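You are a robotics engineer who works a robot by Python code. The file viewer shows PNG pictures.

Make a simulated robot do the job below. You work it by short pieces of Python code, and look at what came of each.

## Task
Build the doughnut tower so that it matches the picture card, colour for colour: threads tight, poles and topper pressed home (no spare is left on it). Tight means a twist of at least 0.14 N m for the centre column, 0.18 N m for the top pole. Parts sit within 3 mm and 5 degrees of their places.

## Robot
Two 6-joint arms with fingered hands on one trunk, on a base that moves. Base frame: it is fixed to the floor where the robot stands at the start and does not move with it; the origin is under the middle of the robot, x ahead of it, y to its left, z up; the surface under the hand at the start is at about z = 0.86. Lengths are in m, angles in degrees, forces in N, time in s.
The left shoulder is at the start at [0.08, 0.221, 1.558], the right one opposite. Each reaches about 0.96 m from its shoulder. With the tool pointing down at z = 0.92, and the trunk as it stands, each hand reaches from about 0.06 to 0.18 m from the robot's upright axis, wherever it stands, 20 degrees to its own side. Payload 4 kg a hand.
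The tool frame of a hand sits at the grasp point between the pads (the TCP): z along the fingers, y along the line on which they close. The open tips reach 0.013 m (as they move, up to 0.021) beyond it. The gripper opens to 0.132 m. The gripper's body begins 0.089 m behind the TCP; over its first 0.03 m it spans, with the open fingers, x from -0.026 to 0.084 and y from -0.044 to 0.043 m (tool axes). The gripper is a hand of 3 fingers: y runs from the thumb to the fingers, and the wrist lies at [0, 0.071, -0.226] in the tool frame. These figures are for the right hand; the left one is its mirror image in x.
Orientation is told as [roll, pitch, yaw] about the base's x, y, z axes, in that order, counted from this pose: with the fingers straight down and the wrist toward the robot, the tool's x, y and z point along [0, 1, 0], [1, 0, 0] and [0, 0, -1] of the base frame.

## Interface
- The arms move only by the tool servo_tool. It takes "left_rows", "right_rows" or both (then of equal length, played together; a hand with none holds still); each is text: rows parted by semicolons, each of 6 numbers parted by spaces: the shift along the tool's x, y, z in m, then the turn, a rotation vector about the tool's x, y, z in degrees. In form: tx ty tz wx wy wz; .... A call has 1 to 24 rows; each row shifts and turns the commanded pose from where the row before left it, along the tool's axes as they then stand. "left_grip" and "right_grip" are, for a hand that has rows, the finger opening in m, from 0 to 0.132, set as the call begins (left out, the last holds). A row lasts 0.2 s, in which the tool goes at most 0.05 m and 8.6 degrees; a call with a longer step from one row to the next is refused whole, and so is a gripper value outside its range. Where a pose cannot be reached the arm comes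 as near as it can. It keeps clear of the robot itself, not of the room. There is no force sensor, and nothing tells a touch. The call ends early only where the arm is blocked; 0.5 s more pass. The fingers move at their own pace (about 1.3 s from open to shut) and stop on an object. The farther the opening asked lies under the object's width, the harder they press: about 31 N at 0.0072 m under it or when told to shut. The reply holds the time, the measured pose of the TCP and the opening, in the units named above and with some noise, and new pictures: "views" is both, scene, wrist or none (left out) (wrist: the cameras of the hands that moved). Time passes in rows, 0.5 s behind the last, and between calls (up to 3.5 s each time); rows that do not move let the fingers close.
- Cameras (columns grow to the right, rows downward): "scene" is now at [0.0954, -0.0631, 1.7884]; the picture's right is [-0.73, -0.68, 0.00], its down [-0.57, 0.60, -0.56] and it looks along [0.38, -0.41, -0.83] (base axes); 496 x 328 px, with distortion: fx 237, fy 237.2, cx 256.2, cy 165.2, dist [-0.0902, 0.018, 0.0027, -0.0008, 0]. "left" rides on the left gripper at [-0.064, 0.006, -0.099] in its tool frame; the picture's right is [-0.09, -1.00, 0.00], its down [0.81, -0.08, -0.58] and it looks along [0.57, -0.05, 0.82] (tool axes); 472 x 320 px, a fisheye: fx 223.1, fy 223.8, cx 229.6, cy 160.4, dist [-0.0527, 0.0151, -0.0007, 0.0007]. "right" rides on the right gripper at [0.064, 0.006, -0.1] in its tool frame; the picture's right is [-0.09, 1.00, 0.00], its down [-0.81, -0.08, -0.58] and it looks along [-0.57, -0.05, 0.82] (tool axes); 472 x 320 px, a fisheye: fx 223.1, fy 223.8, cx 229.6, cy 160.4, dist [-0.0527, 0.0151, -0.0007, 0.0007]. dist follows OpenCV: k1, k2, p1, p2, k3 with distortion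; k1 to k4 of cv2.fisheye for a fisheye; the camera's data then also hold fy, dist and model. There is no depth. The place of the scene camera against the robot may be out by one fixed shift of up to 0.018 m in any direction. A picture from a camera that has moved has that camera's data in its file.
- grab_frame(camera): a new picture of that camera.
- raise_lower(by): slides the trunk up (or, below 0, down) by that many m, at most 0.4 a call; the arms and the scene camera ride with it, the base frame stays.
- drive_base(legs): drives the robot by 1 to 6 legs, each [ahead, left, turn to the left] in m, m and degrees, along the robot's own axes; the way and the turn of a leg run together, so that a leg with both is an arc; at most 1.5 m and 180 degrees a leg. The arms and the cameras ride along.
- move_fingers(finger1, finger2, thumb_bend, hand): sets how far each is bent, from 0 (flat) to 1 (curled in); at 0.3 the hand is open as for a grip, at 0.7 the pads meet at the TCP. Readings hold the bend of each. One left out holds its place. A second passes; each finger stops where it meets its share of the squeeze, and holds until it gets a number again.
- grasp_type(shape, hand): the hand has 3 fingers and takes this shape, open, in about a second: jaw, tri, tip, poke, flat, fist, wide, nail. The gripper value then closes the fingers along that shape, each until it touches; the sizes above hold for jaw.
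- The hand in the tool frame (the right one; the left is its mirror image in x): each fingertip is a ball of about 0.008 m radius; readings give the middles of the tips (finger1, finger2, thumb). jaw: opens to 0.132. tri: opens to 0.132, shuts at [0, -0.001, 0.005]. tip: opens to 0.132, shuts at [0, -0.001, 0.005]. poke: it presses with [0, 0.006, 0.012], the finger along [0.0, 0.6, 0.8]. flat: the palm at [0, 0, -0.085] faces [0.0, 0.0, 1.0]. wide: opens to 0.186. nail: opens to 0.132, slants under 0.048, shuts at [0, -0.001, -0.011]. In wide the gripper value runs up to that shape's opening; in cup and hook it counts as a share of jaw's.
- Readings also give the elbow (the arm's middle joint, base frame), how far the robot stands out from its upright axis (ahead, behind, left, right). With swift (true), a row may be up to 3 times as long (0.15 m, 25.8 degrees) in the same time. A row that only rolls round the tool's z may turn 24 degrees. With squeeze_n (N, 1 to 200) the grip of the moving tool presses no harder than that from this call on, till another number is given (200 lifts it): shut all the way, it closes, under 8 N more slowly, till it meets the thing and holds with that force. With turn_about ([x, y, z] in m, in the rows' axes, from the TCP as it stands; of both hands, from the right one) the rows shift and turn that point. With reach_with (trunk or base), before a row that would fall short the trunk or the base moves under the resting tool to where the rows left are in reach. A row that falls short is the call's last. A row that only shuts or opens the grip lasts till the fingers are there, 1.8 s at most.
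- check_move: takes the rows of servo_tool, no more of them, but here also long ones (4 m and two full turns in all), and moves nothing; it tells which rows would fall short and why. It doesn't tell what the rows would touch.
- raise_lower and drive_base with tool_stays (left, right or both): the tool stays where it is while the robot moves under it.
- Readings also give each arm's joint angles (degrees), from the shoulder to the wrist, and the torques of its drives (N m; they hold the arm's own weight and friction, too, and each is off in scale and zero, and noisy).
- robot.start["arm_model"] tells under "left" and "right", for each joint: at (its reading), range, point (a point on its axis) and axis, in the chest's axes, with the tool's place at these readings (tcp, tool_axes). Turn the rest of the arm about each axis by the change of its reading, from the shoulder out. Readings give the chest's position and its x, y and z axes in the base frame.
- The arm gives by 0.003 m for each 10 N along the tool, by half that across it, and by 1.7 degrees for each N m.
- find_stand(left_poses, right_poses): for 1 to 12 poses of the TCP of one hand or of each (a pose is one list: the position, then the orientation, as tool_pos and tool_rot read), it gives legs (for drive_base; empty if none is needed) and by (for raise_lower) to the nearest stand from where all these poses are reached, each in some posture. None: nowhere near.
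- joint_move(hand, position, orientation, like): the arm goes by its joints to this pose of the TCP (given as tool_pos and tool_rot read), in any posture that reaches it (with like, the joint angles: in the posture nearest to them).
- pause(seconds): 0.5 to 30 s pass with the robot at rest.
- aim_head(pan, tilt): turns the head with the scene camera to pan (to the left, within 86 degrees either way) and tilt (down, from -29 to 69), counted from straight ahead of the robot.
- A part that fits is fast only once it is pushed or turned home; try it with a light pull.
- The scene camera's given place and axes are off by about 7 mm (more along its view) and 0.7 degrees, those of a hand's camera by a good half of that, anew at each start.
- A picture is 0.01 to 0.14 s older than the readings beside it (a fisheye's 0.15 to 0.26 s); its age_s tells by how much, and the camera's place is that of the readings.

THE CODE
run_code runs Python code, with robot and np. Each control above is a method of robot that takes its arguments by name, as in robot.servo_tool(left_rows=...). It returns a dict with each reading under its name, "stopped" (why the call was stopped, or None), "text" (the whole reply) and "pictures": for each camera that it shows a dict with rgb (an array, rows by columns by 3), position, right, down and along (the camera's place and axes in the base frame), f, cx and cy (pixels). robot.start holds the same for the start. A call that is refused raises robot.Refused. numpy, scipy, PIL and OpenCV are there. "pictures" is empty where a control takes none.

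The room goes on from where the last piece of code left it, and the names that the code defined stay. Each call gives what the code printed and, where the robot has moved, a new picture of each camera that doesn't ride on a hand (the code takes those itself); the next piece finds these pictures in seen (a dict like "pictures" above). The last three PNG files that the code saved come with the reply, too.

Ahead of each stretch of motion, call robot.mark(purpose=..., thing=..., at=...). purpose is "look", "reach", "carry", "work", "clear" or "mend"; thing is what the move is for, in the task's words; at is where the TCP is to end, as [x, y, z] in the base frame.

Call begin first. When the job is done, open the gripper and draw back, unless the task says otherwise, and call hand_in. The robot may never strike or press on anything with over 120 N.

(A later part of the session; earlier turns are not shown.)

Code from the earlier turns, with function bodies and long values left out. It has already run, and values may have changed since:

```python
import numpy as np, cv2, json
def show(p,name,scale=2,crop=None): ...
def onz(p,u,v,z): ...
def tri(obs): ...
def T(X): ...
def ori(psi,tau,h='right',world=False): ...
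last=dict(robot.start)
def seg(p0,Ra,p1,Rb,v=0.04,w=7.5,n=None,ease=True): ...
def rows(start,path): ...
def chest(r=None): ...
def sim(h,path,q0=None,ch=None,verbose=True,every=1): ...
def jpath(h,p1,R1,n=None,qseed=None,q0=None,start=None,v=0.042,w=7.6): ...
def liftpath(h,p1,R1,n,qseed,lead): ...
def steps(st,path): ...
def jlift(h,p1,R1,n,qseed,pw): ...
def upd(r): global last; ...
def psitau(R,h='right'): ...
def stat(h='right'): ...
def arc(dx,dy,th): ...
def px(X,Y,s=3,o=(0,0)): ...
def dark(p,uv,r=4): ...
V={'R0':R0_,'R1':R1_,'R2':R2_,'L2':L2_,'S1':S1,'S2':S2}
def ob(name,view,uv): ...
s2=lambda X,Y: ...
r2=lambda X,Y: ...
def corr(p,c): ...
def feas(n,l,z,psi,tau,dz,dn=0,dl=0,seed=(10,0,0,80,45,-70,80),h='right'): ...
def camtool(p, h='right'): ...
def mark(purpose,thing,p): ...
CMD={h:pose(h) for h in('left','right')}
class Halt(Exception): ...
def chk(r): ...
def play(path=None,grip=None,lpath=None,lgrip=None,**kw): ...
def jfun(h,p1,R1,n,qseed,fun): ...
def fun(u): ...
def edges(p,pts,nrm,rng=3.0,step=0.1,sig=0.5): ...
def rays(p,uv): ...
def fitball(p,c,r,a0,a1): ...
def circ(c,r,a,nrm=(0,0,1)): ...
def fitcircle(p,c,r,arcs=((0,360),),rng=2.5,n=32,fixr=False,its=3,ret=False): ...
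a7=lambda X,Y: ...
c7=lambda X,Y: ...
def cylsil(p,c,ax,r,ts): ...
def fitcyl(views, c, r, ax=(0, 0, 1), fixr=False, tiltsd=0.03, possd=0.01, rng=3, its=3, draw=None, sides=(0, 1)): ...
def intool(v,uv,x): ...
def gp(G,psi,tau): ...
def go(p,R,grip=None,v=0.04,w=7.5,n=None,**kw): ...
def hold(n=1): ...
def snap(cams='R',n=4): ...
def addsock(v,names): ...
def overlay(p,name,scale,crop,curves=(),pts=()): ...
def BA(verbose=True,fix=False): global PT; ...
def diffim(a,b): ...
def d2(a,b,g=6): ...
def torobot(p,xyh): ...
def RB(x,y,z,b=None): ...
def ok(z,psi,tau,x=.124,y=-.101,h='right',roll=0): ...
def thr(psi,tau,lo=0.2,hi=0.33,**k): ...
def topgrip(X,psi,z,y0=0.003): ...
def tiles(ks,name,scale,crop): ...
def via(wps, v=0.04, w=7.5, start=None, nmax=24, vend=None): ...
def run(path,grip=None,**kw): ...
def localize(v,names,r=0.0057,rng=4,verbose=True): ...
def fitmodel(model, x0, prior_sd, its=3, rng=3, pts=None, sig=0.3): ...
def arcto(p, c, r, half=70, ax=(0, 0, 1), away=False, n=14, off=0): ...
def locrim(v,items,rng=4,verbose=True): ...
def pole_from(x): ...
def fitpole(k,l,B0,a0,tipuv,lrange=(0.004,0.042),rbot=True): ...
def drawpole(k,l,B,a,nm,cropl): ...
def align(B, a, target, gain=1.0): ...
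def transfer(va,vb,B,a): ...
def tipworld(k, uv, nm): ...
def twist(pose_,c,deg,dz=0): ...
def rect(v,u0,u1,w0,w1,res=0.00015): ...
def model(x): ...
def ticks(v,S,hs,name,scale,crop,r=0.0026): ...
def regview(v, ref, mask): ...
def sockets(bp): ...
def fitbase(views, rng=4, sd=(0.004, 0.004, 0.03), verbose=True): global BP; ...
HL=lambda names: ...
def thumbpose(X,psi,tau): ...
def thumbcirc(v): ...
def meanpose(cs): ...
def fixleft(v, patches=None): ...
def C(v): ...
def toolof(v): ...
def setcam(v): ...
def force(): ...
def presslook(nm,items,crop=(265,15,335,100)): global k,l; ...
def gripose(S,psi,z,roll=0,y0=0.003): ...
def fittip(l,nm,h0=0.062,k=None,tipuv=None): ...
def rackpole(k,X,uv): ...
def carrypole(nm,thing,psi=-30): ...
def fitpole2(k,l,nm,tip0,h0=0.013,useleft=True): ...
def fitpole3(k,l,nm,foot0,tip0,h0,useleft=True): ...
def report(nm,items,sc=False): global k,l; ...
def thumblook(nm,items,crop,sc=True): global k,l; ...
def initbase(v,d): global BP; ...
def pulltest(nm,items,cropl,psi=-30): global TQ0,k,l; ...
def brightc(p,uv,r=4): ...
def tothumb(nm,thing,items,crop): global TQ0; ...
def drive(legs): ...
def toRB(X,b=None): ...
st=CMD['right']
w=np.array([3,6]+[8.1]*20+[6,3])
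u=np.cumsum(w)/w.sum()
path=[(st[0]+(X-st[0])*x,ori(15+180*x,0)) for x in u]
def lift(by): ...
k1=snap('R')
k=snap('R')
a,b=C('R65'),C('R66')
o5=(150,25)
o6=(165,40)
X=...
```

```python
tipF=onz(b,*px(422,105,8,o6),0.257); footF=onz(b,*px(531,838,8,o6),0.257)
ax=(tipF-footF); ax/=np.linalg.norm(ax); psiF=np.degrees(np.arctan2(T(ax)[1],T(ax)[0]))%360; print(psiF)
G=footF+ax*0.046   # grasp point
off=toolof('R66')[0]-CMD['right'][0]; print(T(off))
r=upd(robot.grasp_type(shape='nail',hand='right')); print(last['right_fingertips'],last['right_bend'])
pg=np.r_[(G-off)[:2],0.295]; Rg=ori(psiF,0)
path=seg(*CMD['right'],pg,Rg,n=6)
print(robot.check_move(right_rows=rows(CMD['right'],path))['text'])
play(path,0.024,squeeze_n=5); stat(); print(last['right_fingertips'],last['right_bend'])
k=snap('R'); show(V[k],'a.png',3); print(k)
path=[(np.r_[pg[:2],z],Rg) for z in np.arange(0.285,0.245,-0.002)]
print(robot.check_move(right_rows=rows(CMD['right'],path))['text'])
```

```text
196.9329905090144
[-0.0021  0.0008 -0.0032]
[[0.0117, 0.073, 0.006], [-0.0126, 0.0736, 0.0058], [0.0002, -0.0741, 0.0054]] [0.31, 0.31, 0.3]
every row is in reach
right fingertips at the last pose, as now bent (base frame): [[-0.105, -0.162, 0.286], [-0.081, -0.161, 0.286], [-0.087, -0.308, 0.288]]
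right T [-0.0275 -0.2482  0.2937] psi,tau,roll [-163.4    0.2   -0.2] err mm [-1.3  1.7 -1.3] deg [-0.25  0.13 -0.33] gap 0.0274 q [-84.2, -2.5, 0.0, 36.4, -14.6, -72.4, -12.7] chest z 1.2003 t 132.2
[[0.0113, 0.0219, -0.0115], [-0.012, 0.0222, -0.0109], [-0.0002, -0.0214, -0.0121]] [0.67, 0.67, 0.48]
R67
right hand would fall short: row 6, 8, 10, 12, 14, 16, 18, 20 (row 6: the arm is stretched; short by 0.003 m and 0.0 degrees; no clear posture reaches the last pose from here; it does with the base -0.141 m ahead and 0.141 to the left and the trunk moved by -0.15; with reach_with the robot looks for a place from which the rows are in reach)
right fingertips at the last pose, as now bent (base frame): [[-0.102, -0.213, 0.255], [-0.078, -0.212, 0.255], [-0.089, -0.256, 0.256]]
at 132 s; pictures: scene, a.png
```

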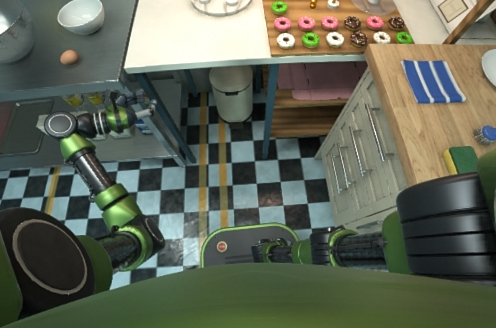

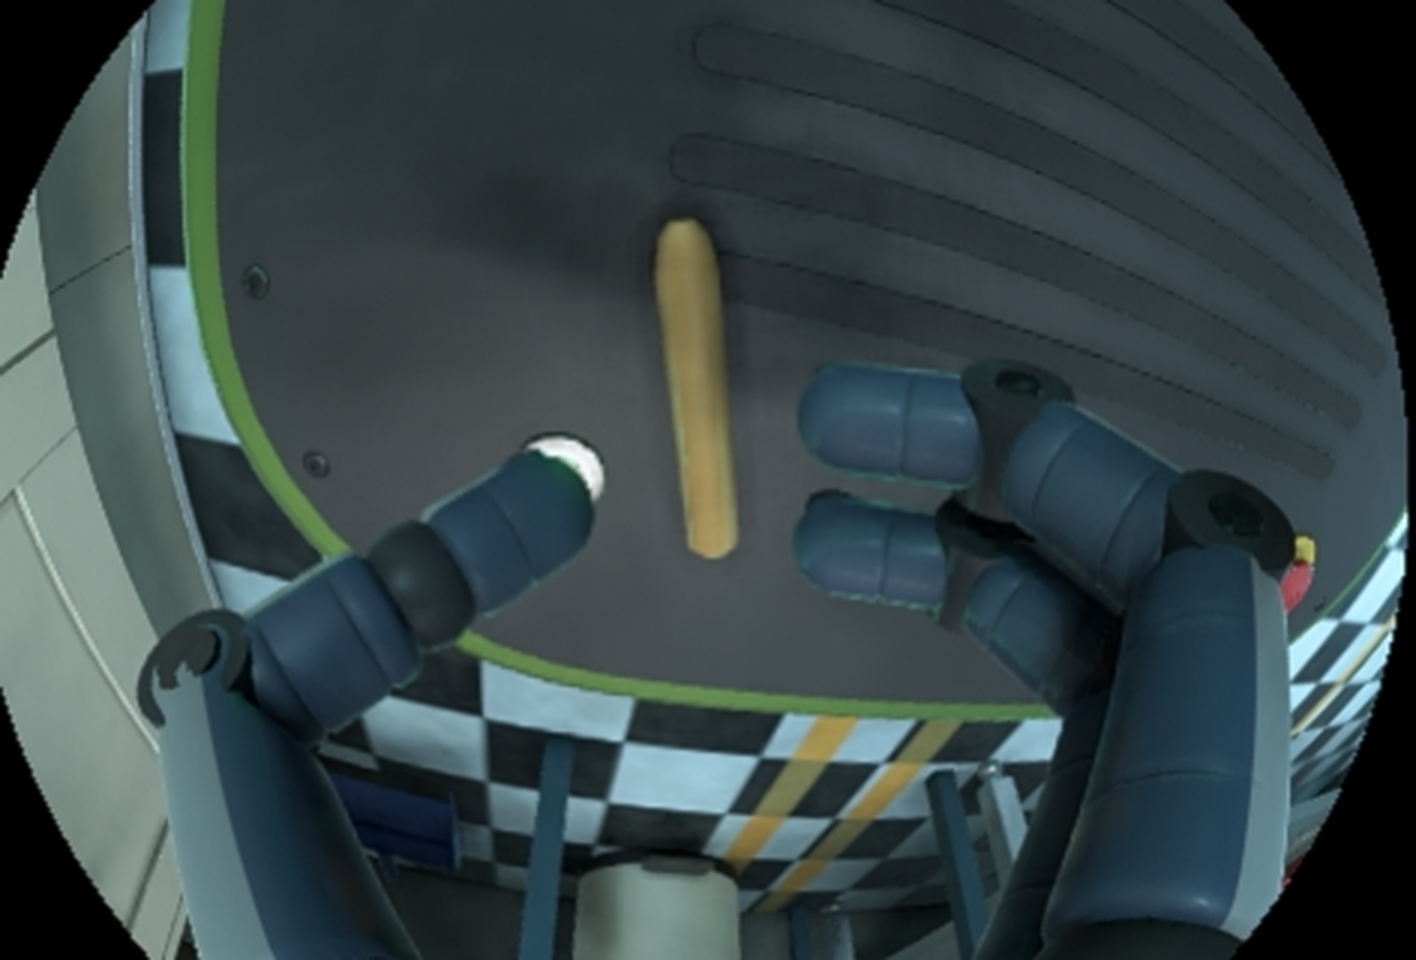

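```python
r=upd(robot.raise_lower(by=-0.06,tool_stays='right')); chk(r); CMD['left']=(CMD['left'][0]+[0,0,-0.06],CMD['left'][1]); stat(); print(last['stands out'])
path=[(np.r_[pg[:2],z],Rg) for z in np.arange(0.285,0.243,-0.002)]
print([round(p[2],3) for p,_ in path])
print(robot.check_move(right_rows=rows(CMD['right'],path))['text'])
k=snap('R'); show(V[k],'a.png',3); print(k,last['right_fingertips'],last['right_finger_gap'])
```

```text
right T [-0.0273 -0.2478  0.2934] psi,tau,roll [-163.4    0.2   -0.2] err mm [-1.1  2.  -1.6] deg [-0.25  0.13 -0.33] gap 0.0243 q [-84.1, -14.5, 0.0, 64.5, -14.0, -88.0, -16.8] chest z 1.1401 t 134.1
[0.609, 0.29, 0.5, 0.353]
[np.float64(0.285), np.float64(0.283), np.float64(0.281), np.float64(0.279), np.float64(0.277), np.float64(0.275), np.float64(0.273), np.float64(0.271), np.float64(0.269), np.float64(0.267), np.float64(0.265), np.float64(0.263), np.float64(0.261), np.float64(0.259), np.float64(0.257), np.float64(0.255), np.float64(0.253), np.float64(0.251), np.float64(0.249), np.float64(0.247), np.float64(0.245)]
every row is in reach
right fingertips at the last pose, as now bent (base frame): [[-0.102, -0.215, 0.253], [-0.078, -0.214, 0.253], [-0.088, -0.256, 0.254]]
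R68 [[0.0114, 0.0197, -0.0103], [-0.0114, 0.0197, -0.011], [-0.0004, -0.0206, -0.0123]] 0.0243
at 134 s; pictures: scene, a.png
```

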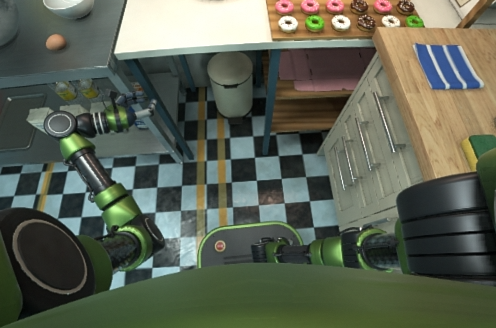

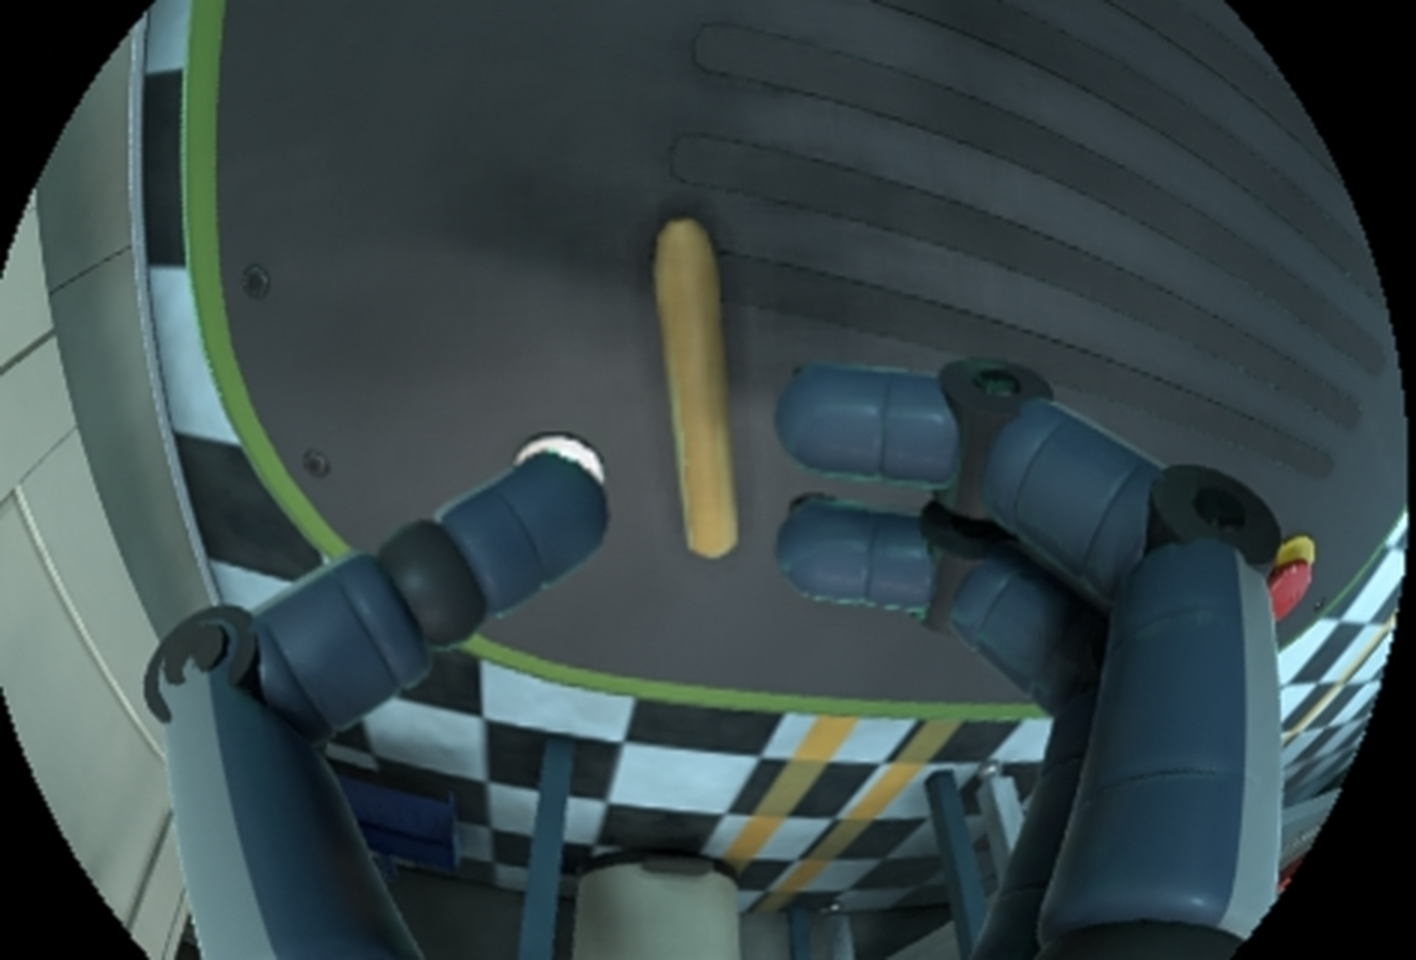

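```python
c=C(k); pt,Rt=toolof(k)
t=onz(c,*px(681,219,3),0.257); f=onz(c,*px(712,541,3),0.257); print(np.linalg.norm(t-f))
print('tip',((t-pt)@Rt*1000).round(1),'foot',((f-pt)@Rt*1000).round(1),'button',((onz(c,*px(560,470,3),0.254)-pt)@Rt*1000).round(1))
G=f+(t-f)*0.047/np.linalg.norm(t-f); d=(G-pt)*[1,1,0]; print(T(d)*1000, T(pt-CMD['right'][0])*1000)
pg=np.r_[(CMD['right'][0]+d)[:2],0.258]
go(pg,Rg,n=4); stat(); print(last['right_joint torques'],last['right_fingertips'])
k=snap('R'); show(V[k],'a.png',4,(100,40,380,280))
```

```text
0.07729405334107012
tip [29.6  0.6 34.8] foot [-47.7   0.8  34.6] button [-26.  -32.9  37.7]
[0.3929 0.8117 0.    ] [-0.9404 -0.2947 -3.273 ]
!! right hand out of reach, approached as far as the arm can row 4 (row 4: the arm would meet the robot's body; short by 0.004 m and 0.0 degrees)
right T [-0.0277 -0.2483  0.2587] psi,tau,roll [-163.4    0.2   -0.2] err mm [0. 0. 0.] deg [0. 0. 0.] gap 0.0243 q [-84.1, -8.9, 0.0, 51.1, -14.2, -80.5, -14.9] chest z 1.14 t 135.3
Traceback (most recent call last):
  File "code98", line 6, in <module>
    go(pg,Rg,n=4); stat(); print(last['right_joint torques'],last['right_fingertips'])
    ~~^^^^^^^^^^^
  File "code25", line 6, in go
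    return play(seg(*CMD['right'],p,R,v,w,n),grip,**kw)
  File "code19", line 18, in play
    stat(); raise Halt(r['stopped'] or bad)
            ^^^^^^^^^^^^^^^^^^^^^^^^^^^^^^^
Halt: ['right hand out of reach, approached as far as the arm can']
at 135 s; pictures: scene
```

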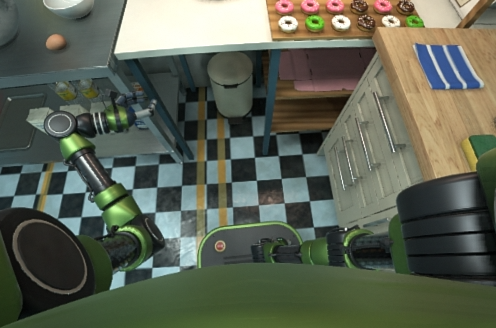

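```python
print(last['text'][:400])
print(last['right_joint torques'],last['right_fingertips'])
k=snap('R'); show(V[k],'a.png',4,(100,40,380,280))
for dz in (0.001,0.002,0.003,0.005,0.010):
    n=int(round(0.012/dz)) or 1
    print(dz,n,robot.check_move(right_rows='; '.join(['0 0 %f 0 0 0'%dz]*n))['text'])
```

```text
t: 135.3
left_tool_pos: [0.4514, 0.0296, 0.7602]
left_tool_rot: [-64.1, -0.1, 45.6]
left_finger_gap: 0.0302
left_shape: jaw
left_bend: [0.61, 0.61, 0.61]
left_fingertips: [[-0.0122, 0.0228, 0.004], [0.0127, 0.0231, 0.0053], [0.0004, -0.0243, 0.0037]]
left_joint angles: [31.7, 7.3, 0.0, 103.5, 76.0, -110.2, 32.9]
left_joint torques: [-0.88, 9.23, 0.82, 7.73, 0.76, 0.15, -0.04]
left_elbow: [0.0357, 
[-0.27, 3.16, -0.68, 3.43, -0.12, -0.48, 0.22] [[0.0114, 0.0197, -0.0103], [-0.0114, 0.0197, -0.011], [-0.0004, -0.0206, -0.0123]]
0.001 12 every row is in reach
right fingertips at the last pose, as now bent (base frame): [[-0.102, -0.215, 0.258], [-0.078, -0.214, 0.258], [-0.088, -0.255, 0.259]]
0.002 6 every row is in reach
right fingertips at the last pose, as now bent (base frame): [[-0.102, -0.215, 0.258], [-0.078, -0.214, 0.258], [-0.088, -0.255, 0.259]]
0.003 4 right hand would fall short: row 3, 4 (row 3: the arm would meet the robot's body; short by 0.003 m and 0.0 degrees; no clear posture reaches the last pose from here; it does with the base -0.141 m ahead and 0.141 to the left and the trunk moved by -0.15; with reach_with the robot looks for a place from which the rows are in reach)
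right fingertips at the last pose, as now bent (base frame): [[-0.102, -0.215, 0.258], [-0.078, -0.214, 0.258], [-0.088, -0.255, 0.259]]
0.005 2 right hand would fall short: row 1, 2 (row 1: the arm would meet the robot's body; short by 0.004 m and 0.0 degrees; no clear posture reaches the last pose from here; it does with the base -0.141 m ahead and 0.141 to the left and the trunk moved by -0.15; with reach_with the robot looks for a place from which the rows are in reach)
right fingertips at the last pose, as now bent (base frame): [[-0.102, -0.215, 0.26], [-0.078, -0.214, 0.26], [-0.088, -0.255, 0.261]]
0.01 1 right hand would fall short: row 1 (row 1: the arm would meet the robot's body; short by 0.01 m and 0.0 degrees; no clear posture reaches the last pose from here; it does with the base -0.141 m ahead and 0.141 to the left and the trunk moved by -0.15; with reach_with the robot looks for a place from which the rows are in reach)
right fingertips at the last pose, as now bent (base frame): [[-0.102, -0.215, 0.26], [-0.078, -0.214, 0.26], [-0.088, -0.255, 0.261]]
at 135 s; pictures: scene, a.png
```

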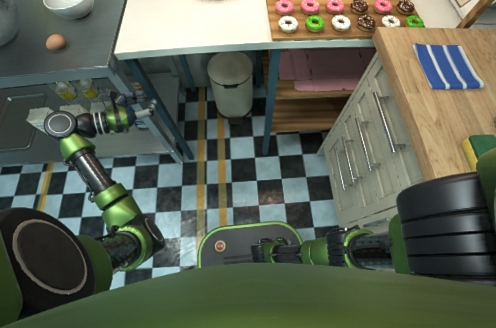

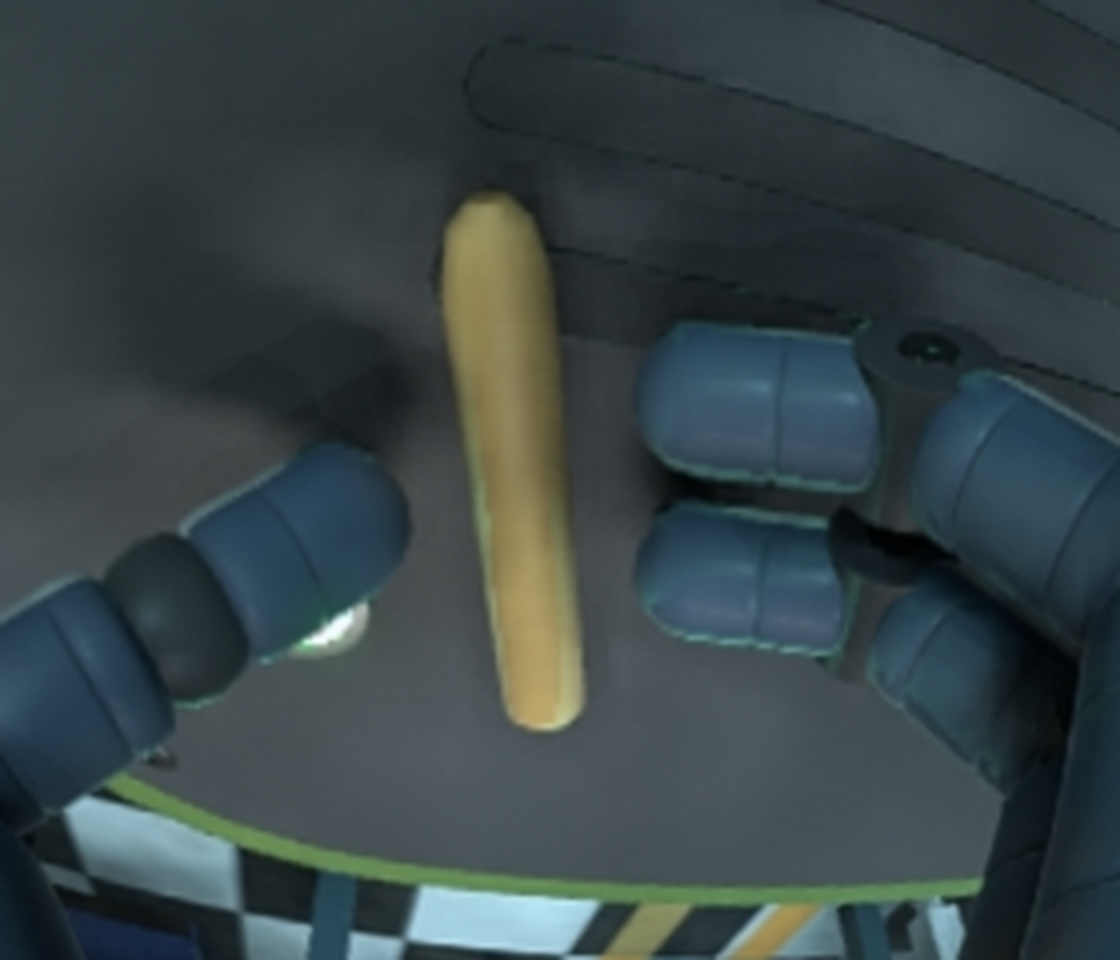

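```python
print(k); c=C(k); pt,Rt=toolof(k); print(pt,CMD['right'][0])
show(V[k],'a.png',8,(190,80,270,230))
show(V[k],'b.png',3)
```

```text
R69
[-0.0897 -0.2344  0.2595] [-0.089  -0.2335  0.2587]
at 135 s; pictures: a.png, b.png
```

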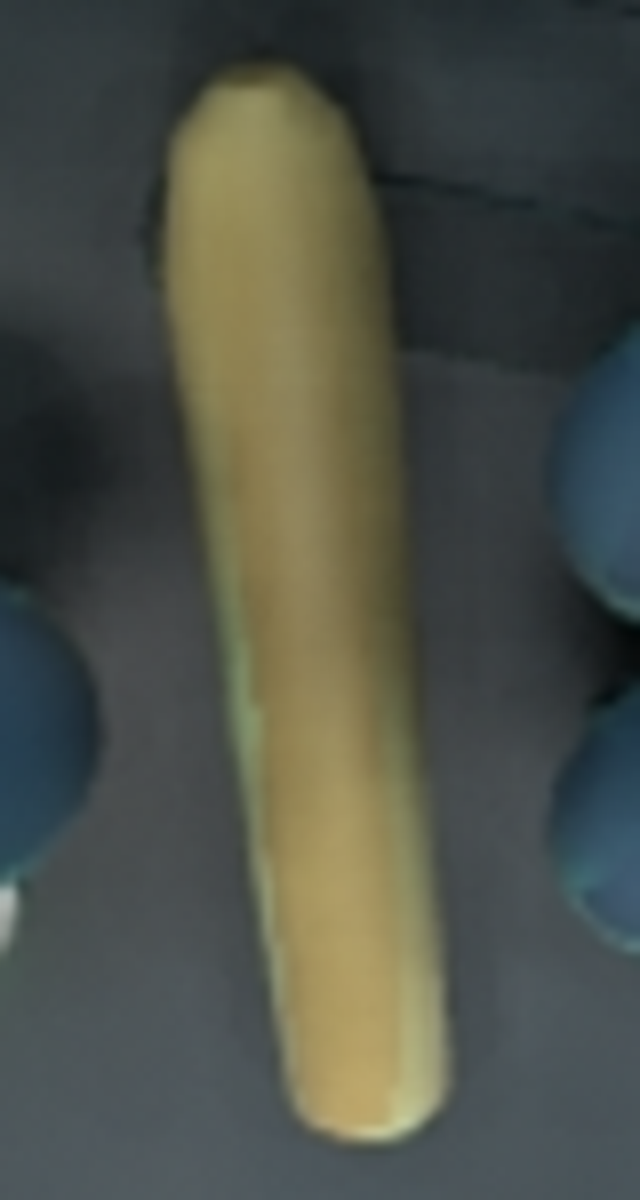

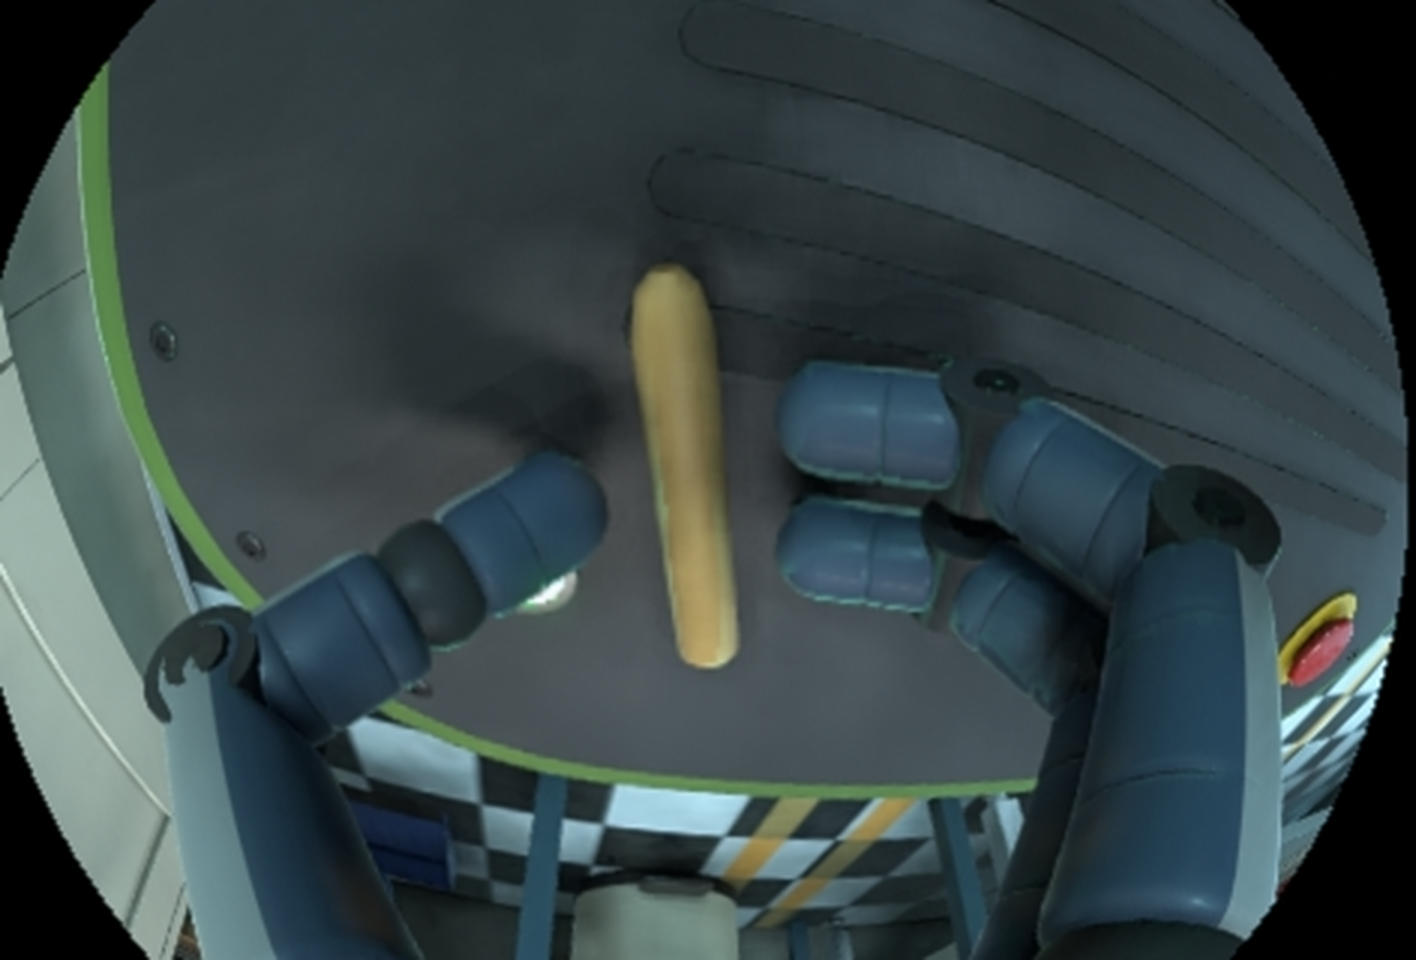

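```python
def fitlying(v,tipuv,footuv,z0=0.257,L=0.076):
    c=C(v); t=onz(c,*tipuv,z0); f=onz(c,*footuv,z0)
    def geo(x):
        a=np.array([np.cos(x[3]),np.sin(x[3]),0]); return x[:3],a
    def model(x):
        B,a=geo(x); return [(c,X) for X in cylsil(c,B,a,0.0059+x[4],np.linspace(0.004,0.058,14))]+[(c,arcto(c,B,0.0057,60,a))]
    pts=lambda x:[(c,geo(x)[0]+L*geo(x)[1],np.array(tipuv),0.3)]
    x,res,E=fitmodel(model,np.r_[f,np.arctan2(*(t-f)[1::-1]),0],[.01,.01,.01,.1,.0005],pts=pts,rng=2)
    pt,Rt=toolof(v); B,a=geo(x); print(v,'foot',B.round(4),'dr',round(x[4]*1000,2),res,'tool z',pt[2].round(4),'foot in tool',((B-pt)@Rt*1000).round(1),'axis',(a@Rt).round(3))
    return B,a
fitlying('R69',px(252,72,8,(190,80)),px(372,1085,8,(190,80)))
fitlying('R68',px(681,220,3),px(712,541,3))
for u in [[('R69',px(163,340,3)),('R68',px(256,281,3)),('R66',px(203,152,2)),('R65',px(121,233,10,o5))],[('R69',px(250,545,3)),('R68',px(317,464,3)),('R66',px(234,258,2)),('R65',px(184,521,10,o5))]]:
    print(tri([(C(v),*q) for v,q in u]))
    print(tri([(C(v),*q) for v,q in u[:3]]))
```

```text
R69 foot [-0.0447 -0.2334  0.2603] dr -0.21 [0.63, 0.35, 0.19] tool z 0.2595 foot in tool [-45.   -0.7  -0.9] axis [ 1.    -0.004  0.002]
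R68 foot [-0.0427 -0.233   0.2584] dr -0.25 [0.53, 0.2, 0.33] tool z 0.2917 foot in tool [-46.3   0.7  33.2] axis [ 1.    -0.001  0.003]
(array([-0.1186, -0.3351,  0.2536]), [array([2.4, 1. ]), array([-0.7, -0.5]), array([-1.3,  1.3]), array([ 0.2, -0.8])])
(array([-0.1206, -0.3288,  0.2608]), [array([0.8, 1.8]), array([-0.3, -1.2]), array([-0.3, -0.2])])
(array([-0.0682, -0.3333,  0.2549]), [array([2.4, 0.7]), array([-0.6, -0.3]), array([-0.6,  0.9]), array([-0.3, -0.7])])
(array([-0.071 , -0.3301,  0.2588]), [array([1.5, 1.3]), array([-0.8, -0.8]), array([-0.4, -0.3])])
at 135 s; pictures: none, as the robot has not moved
```

```python
p,R=CMD['right']; go(p+[0,0,0.009],R,n=2); stat()
k0=snap('R'); show(V[k0],'b.png',8,(190,80,270,230)); print(k0)
```

```text
right T [-0.0284 -0.2476  0.269 ] psi,tau,roll [-163.4    0.2   -0.2] err mm [-0.7  0.7  1.3] deg [-0.  0.  0.] gap 0.0243 q [-84.2, -10.6, 0.0, 55.3, -14.0, -82.9, -15.5] chest z 1.14 t 136.3
R70
at 136 s; pictures: scene, b.png
```

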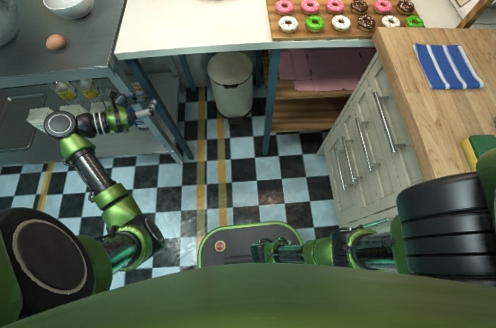

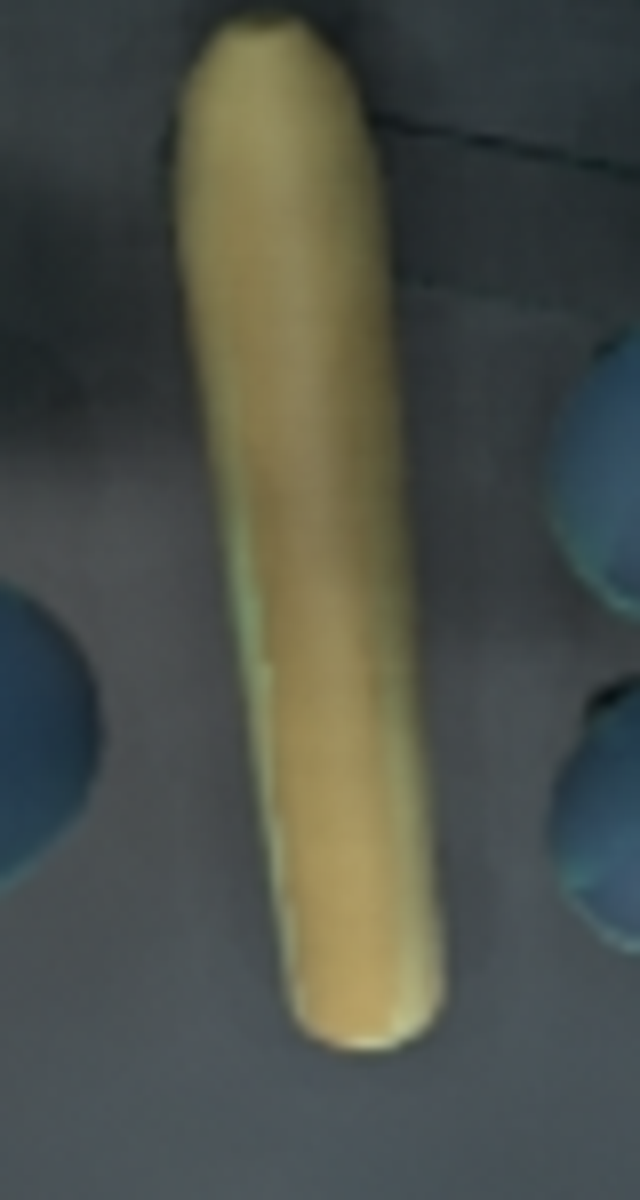

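```python
B,a=fitlying('R70',px(262,22,8,(190,80)),px(368,995,8,(190,80)))
pt,Rt=toolof('R70'); zz=((B-pt)@Rt)[2]; print('deck in tool z',zz+0.0059)
if zz+0.0059>0.0138:
    r=upd(robot.move_fingers(finger1=0.62,finger2=0.62,thumb_bend=0.62,hand='right')); chk(r); stat(); print(last['right_fingertips'],last['right_bend'],last['right_shape'],last['right_joint torques'])
    k=snap('R'); show(V[k],'a.png',4,(100,40,380,280))
```

```text
R70 foot [-0.0454 -0.2306  0.2591] dr -0.14 [0.37, 0.26, 0.15] tool z 0.2672 foot in tool [-44.8  -0.7   7.9] axis [ 1.    -0.003  0.003]
deck in tool z 0.013845815944953498
right T [-0.0286 -0.2477  0.2689] psi,tau,roll [-163.4    0.2   -0.2] err mm [-0.9  0.6  1.2] deg [-0.  0.  0.] gap 0.0162 q [-84.3, -10.6, 0.0, 55.3, -14.0, -82.9, -15.5] chest z 1.14 t 137.6
[[0.0132, 0.0137, -0.0067], [-0.0125, 0.0142, -0.0066], [0.0002, -0.0141, -0.0068]] [0.71, 0.71, 0.57] fingers [-0.47, 2.6, -0.6, 3.74, -0.12, -0.54, 0.17]
at 138 s; pictures: scene, a.png
```

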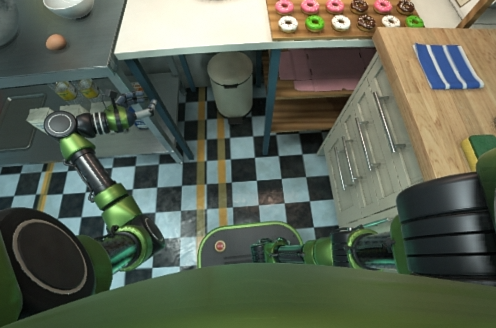

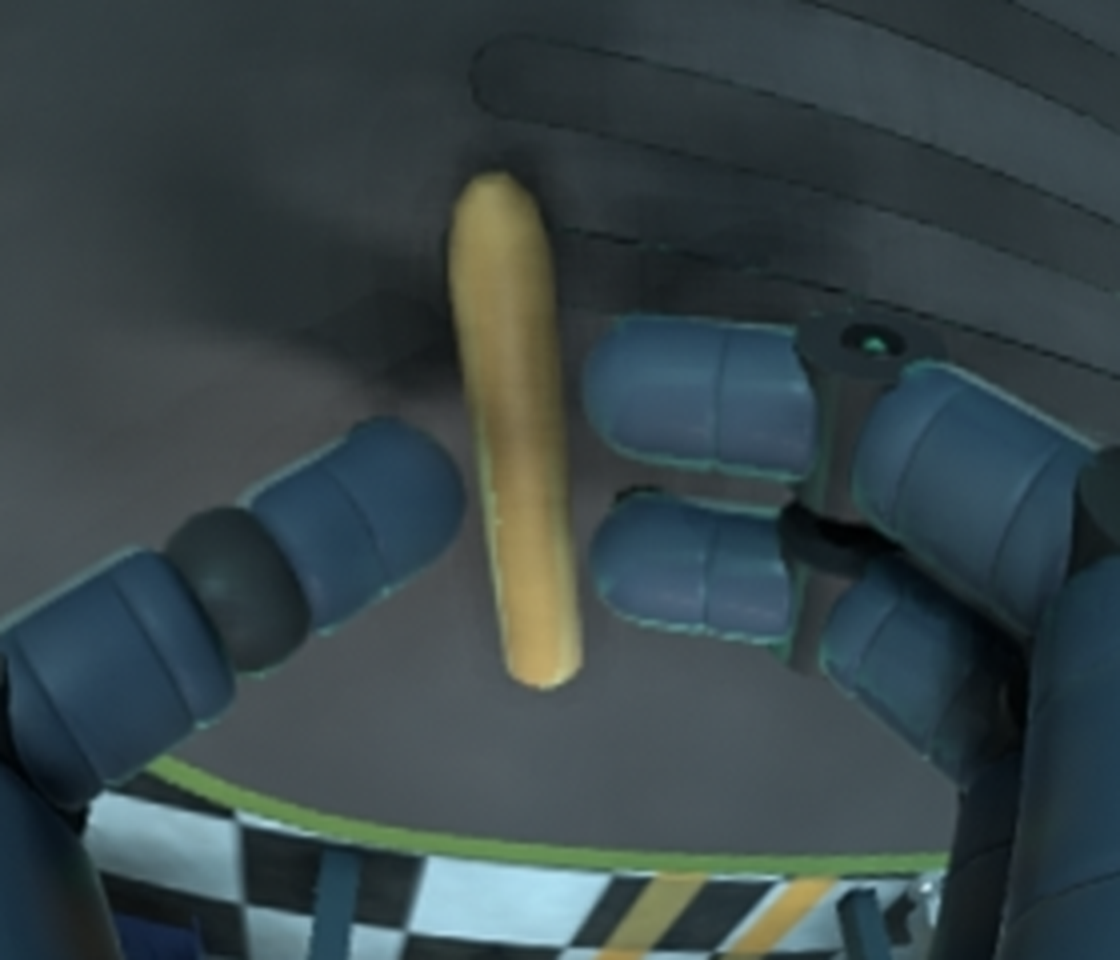

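```python
r=robot.grab_frame(camera='right'); print([(kk,r[kk]) for kk in r if kk.startswith('right') or kk=='t'])
show(r['pictures']['right'],'a.png',4,(100,40,380,280))
```

```text
[]
at 138 s; pictures: a.png
```

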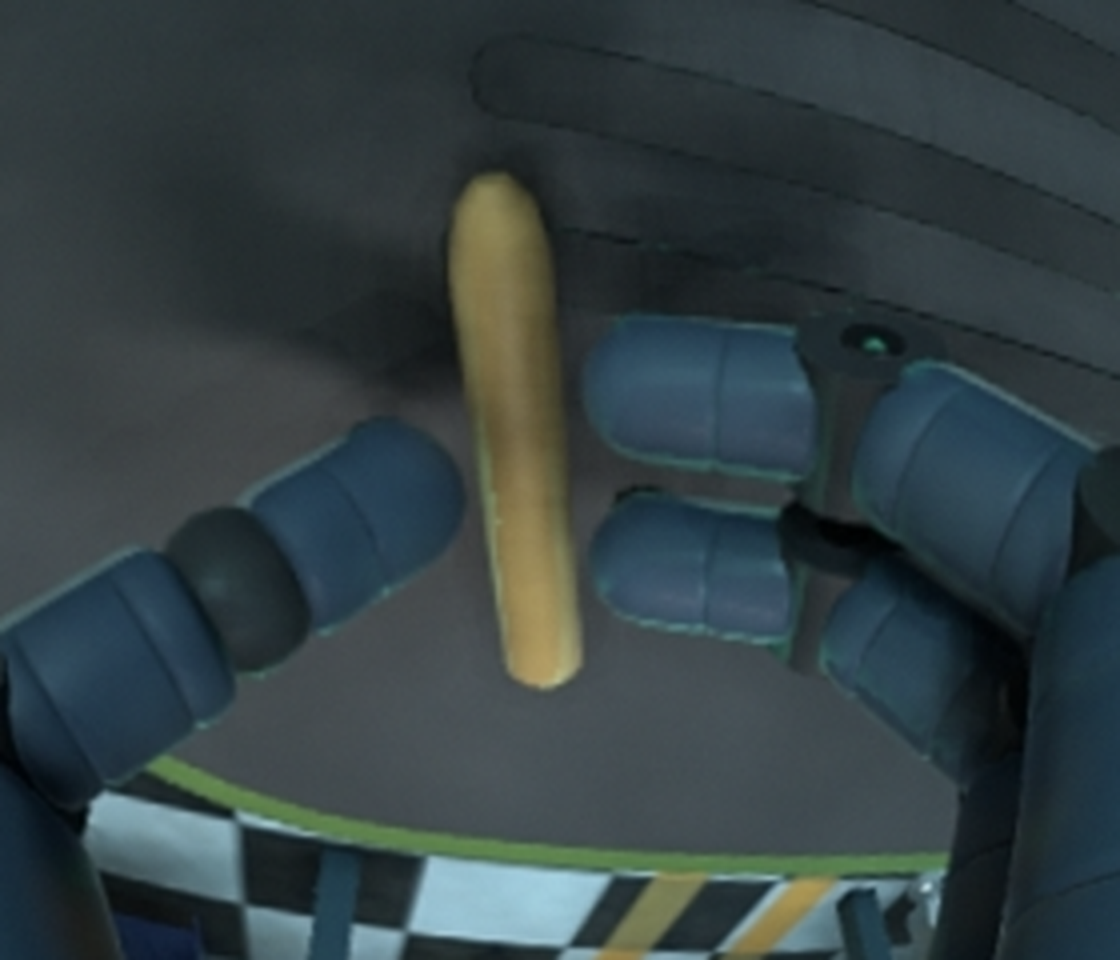

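```python
r=upd(robot.move_fingers(finger1=0.58,finger2=0.58,thumb_bend=0.58,hand='right')); chk(r); stat(); print(last['right_fingertips'],last['right_bend'],last['right_shape'],last['right_joint torques'])
print(r['text'][:200])
k=snap('R'); show(V[k],'a.png',4,(100,40,380,280))
```

```text
right T [-0.0286 -0.2477  0.2689] psi,tau,roll [-163.4    0.2   -0.2] err mm [-0.9  0.6  1.2] deg [-0.  0.  0.] gap 0.0275 q [-84.3, -10.6, 0.0, 55.3, -14.0, -82.9, -15.5] chest z 1.14 t 139.1
[[0.0122, 0.0185, -0.0031], [-0.0123, 0.018, -0.0027], [-0.0003, -0.0226, -0.0014]] [0.67, 0.67, 0.56] fingers [-0.37, 2.5, -0.51, 3.81, -0.12, -0.6, 0.17]
t: 139.1
left_tool_pos: [0.4514, 0.0295, 0.7601]
left_tool_rot: [-64.2, 0.0, 45.7]
left_finger_gap: 0.0302
left_shape: jaw
left_bend: [0.61, 0.61, 0.61]
left_fingertips: [[-0.0122, 0.0228, 0.004], [0.
at 139 s; pictures: scene, a.png
```

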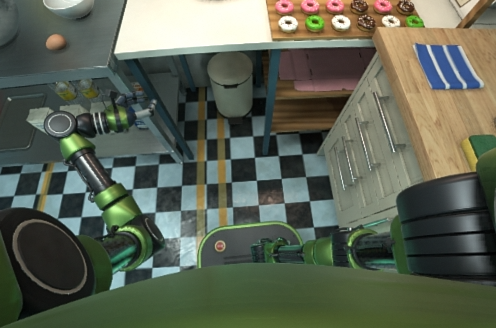

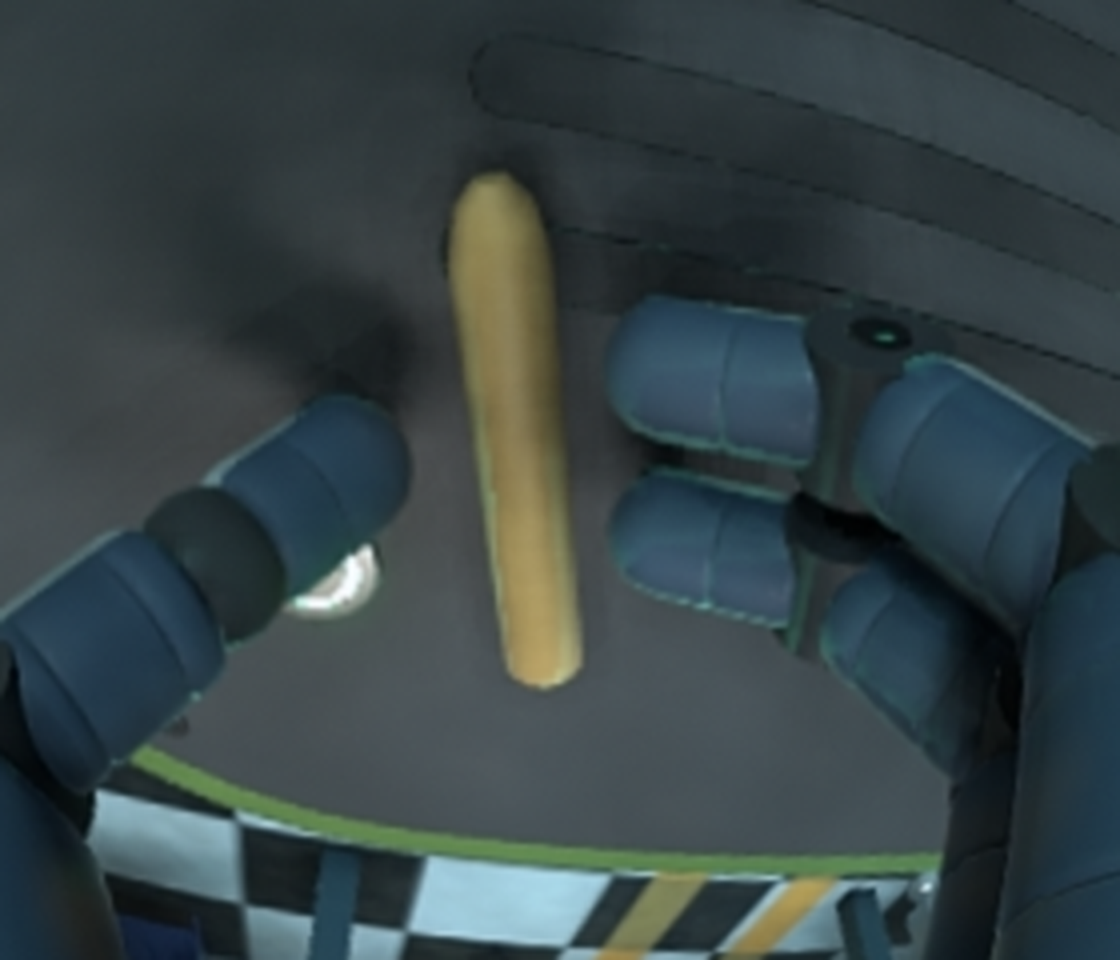

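```python
for i in range(2):
    r=upd(robot.move_fingers(finger1=0.61,finger2=0.61,thumb_bend=0.61,hand='right')); chk(r); print(last['right_fingertips'],last['right_bend'],last['right_joint torques'],last['right_tool_pos'])
    if min(t[2] for t in last['right_fingertips'])>0.003: break
k=snap('R'); show(V[k],'a.png',4,(100,40,380,280))
```

```text
[[0.0118, 0.0167, 0.0008], [-0.0123, 0.0165, 0.001], [0.0003, -0.0215, 0.0033]] [0.66, 0.66, 0.61] [-0.23, 0.88, -0.76, 3.51, -0.22, -0.69, 0.09] [-0.0896, -0.2324, 0.2695]
[[0.0116, 0.0206, 0.0033], [-0.0117, 0.0208, 0.0037], [0.0003, -0.0215, 0.0033]] [0.62, 0.62, 0.61] [-0.41, 0.93, -0.39, 3.48, -0.05, -0.6, 0.15] [-0.0885, -0.2337, 0.2688]
at 142 s; pictures: scene, a.png
```

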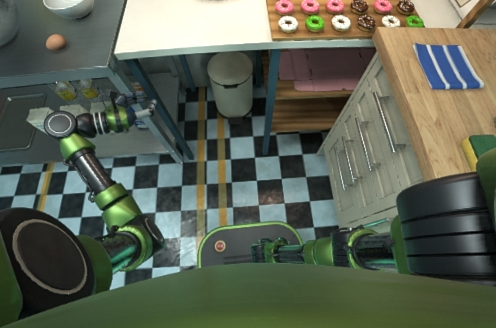

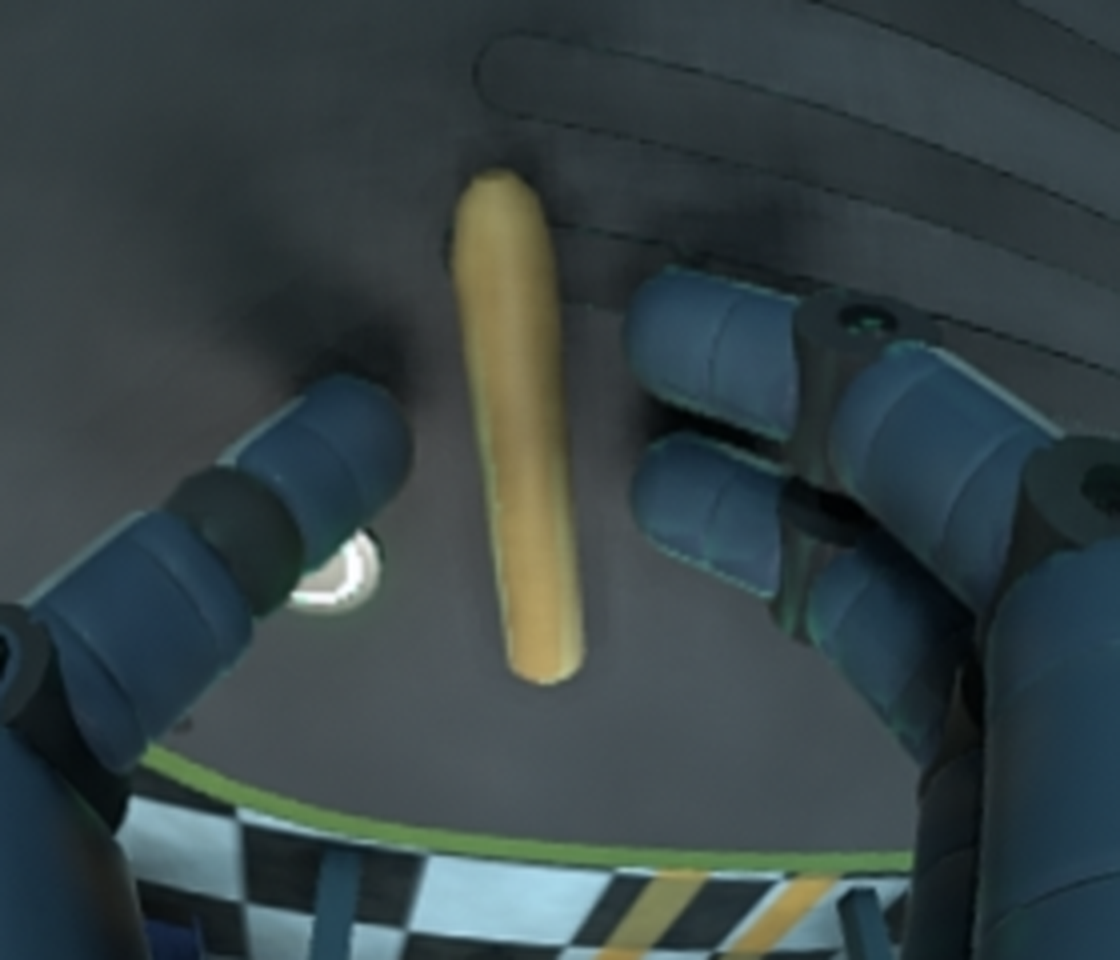

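```python
r=upd(robot.move_fingers(finger1=0.72,finger2=0.72,thumb_bend=0.72,hand='right')); chk(r); print(last['right_fingertips'],last['right_bend'],last['right_joint torques'],last['right_tool_pos'],last['right_finger_gap'])
k=snap('R'); show(V[k],'a.png',4,(100,40,380,280))
```

```text
[[0.0121, 0.0147, 0.0048], [-0.0111, 0.014, 0.0054], [0.0008, -0.0203, 0.005]] [0.66, 0.66, 0.65] [-1.04, 4.33, -0.47, 4.4, 0.82, 1.24, 0.03] [-0.0886, -0.2353, 0.2711] 0.0211
at 144 s; pictures: scene, a.png
```

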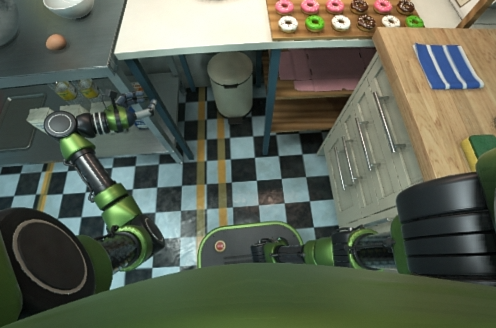

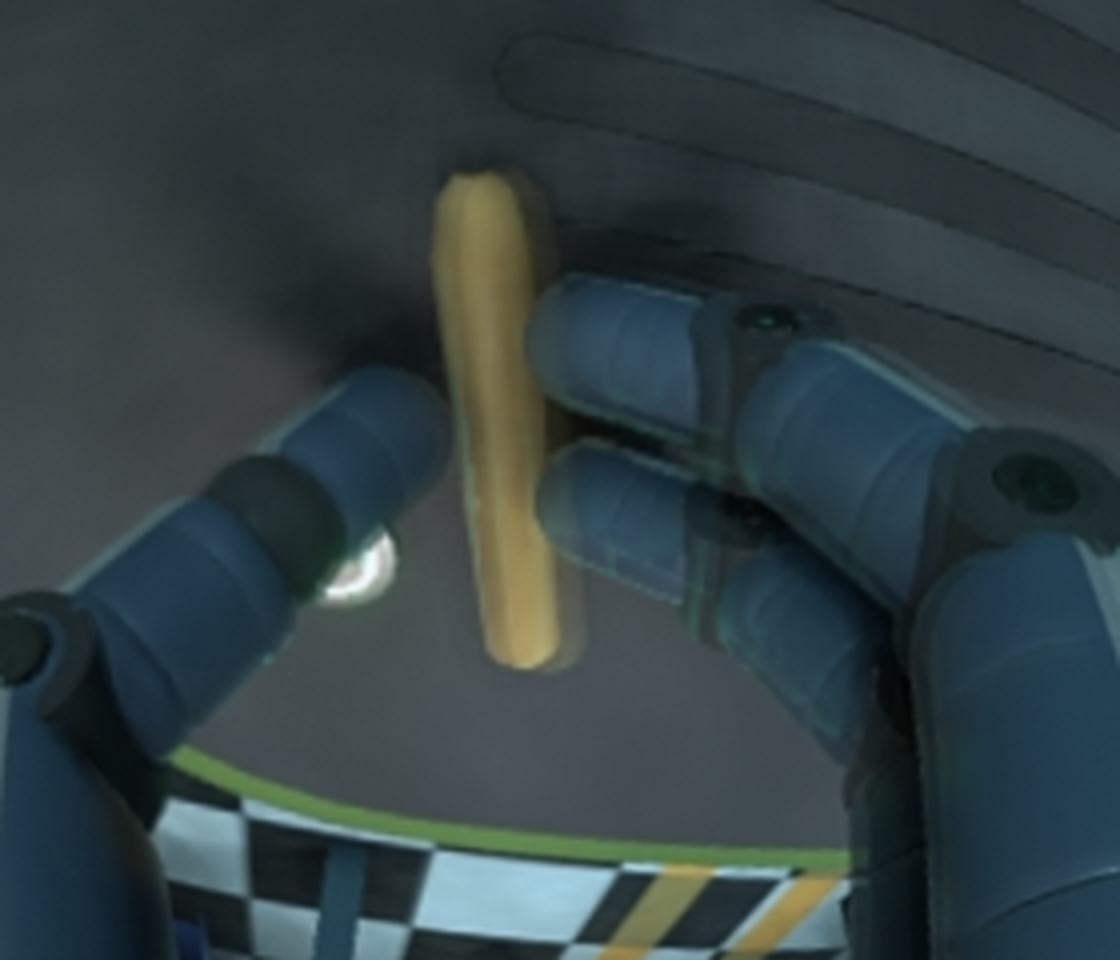

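```python
r=upd(robot.pause(seconds=0.5)); print(last['right_fingertips'],last['right_bend'],last['right_joint torques'],last['right_tool_pos'],last['right_finger_gap'])
k=snap('R'); show(V[k],'a.png',4,(100,40,380,280))
```

```text
[[0.0123, 0.0052, 0.0045], [-0.0114, 0.0045, 0.0029], [-0.0002, -0.017, 0.0056]] [0.71, 0.72, 0.67] [-0.33, 2.44, -0.66, 3.75, 0.22, 0.86, 0.24] [-0.0893, -0.2346, 0.2707] 0.0105
at 144 s; pictures: scene, a.png
```

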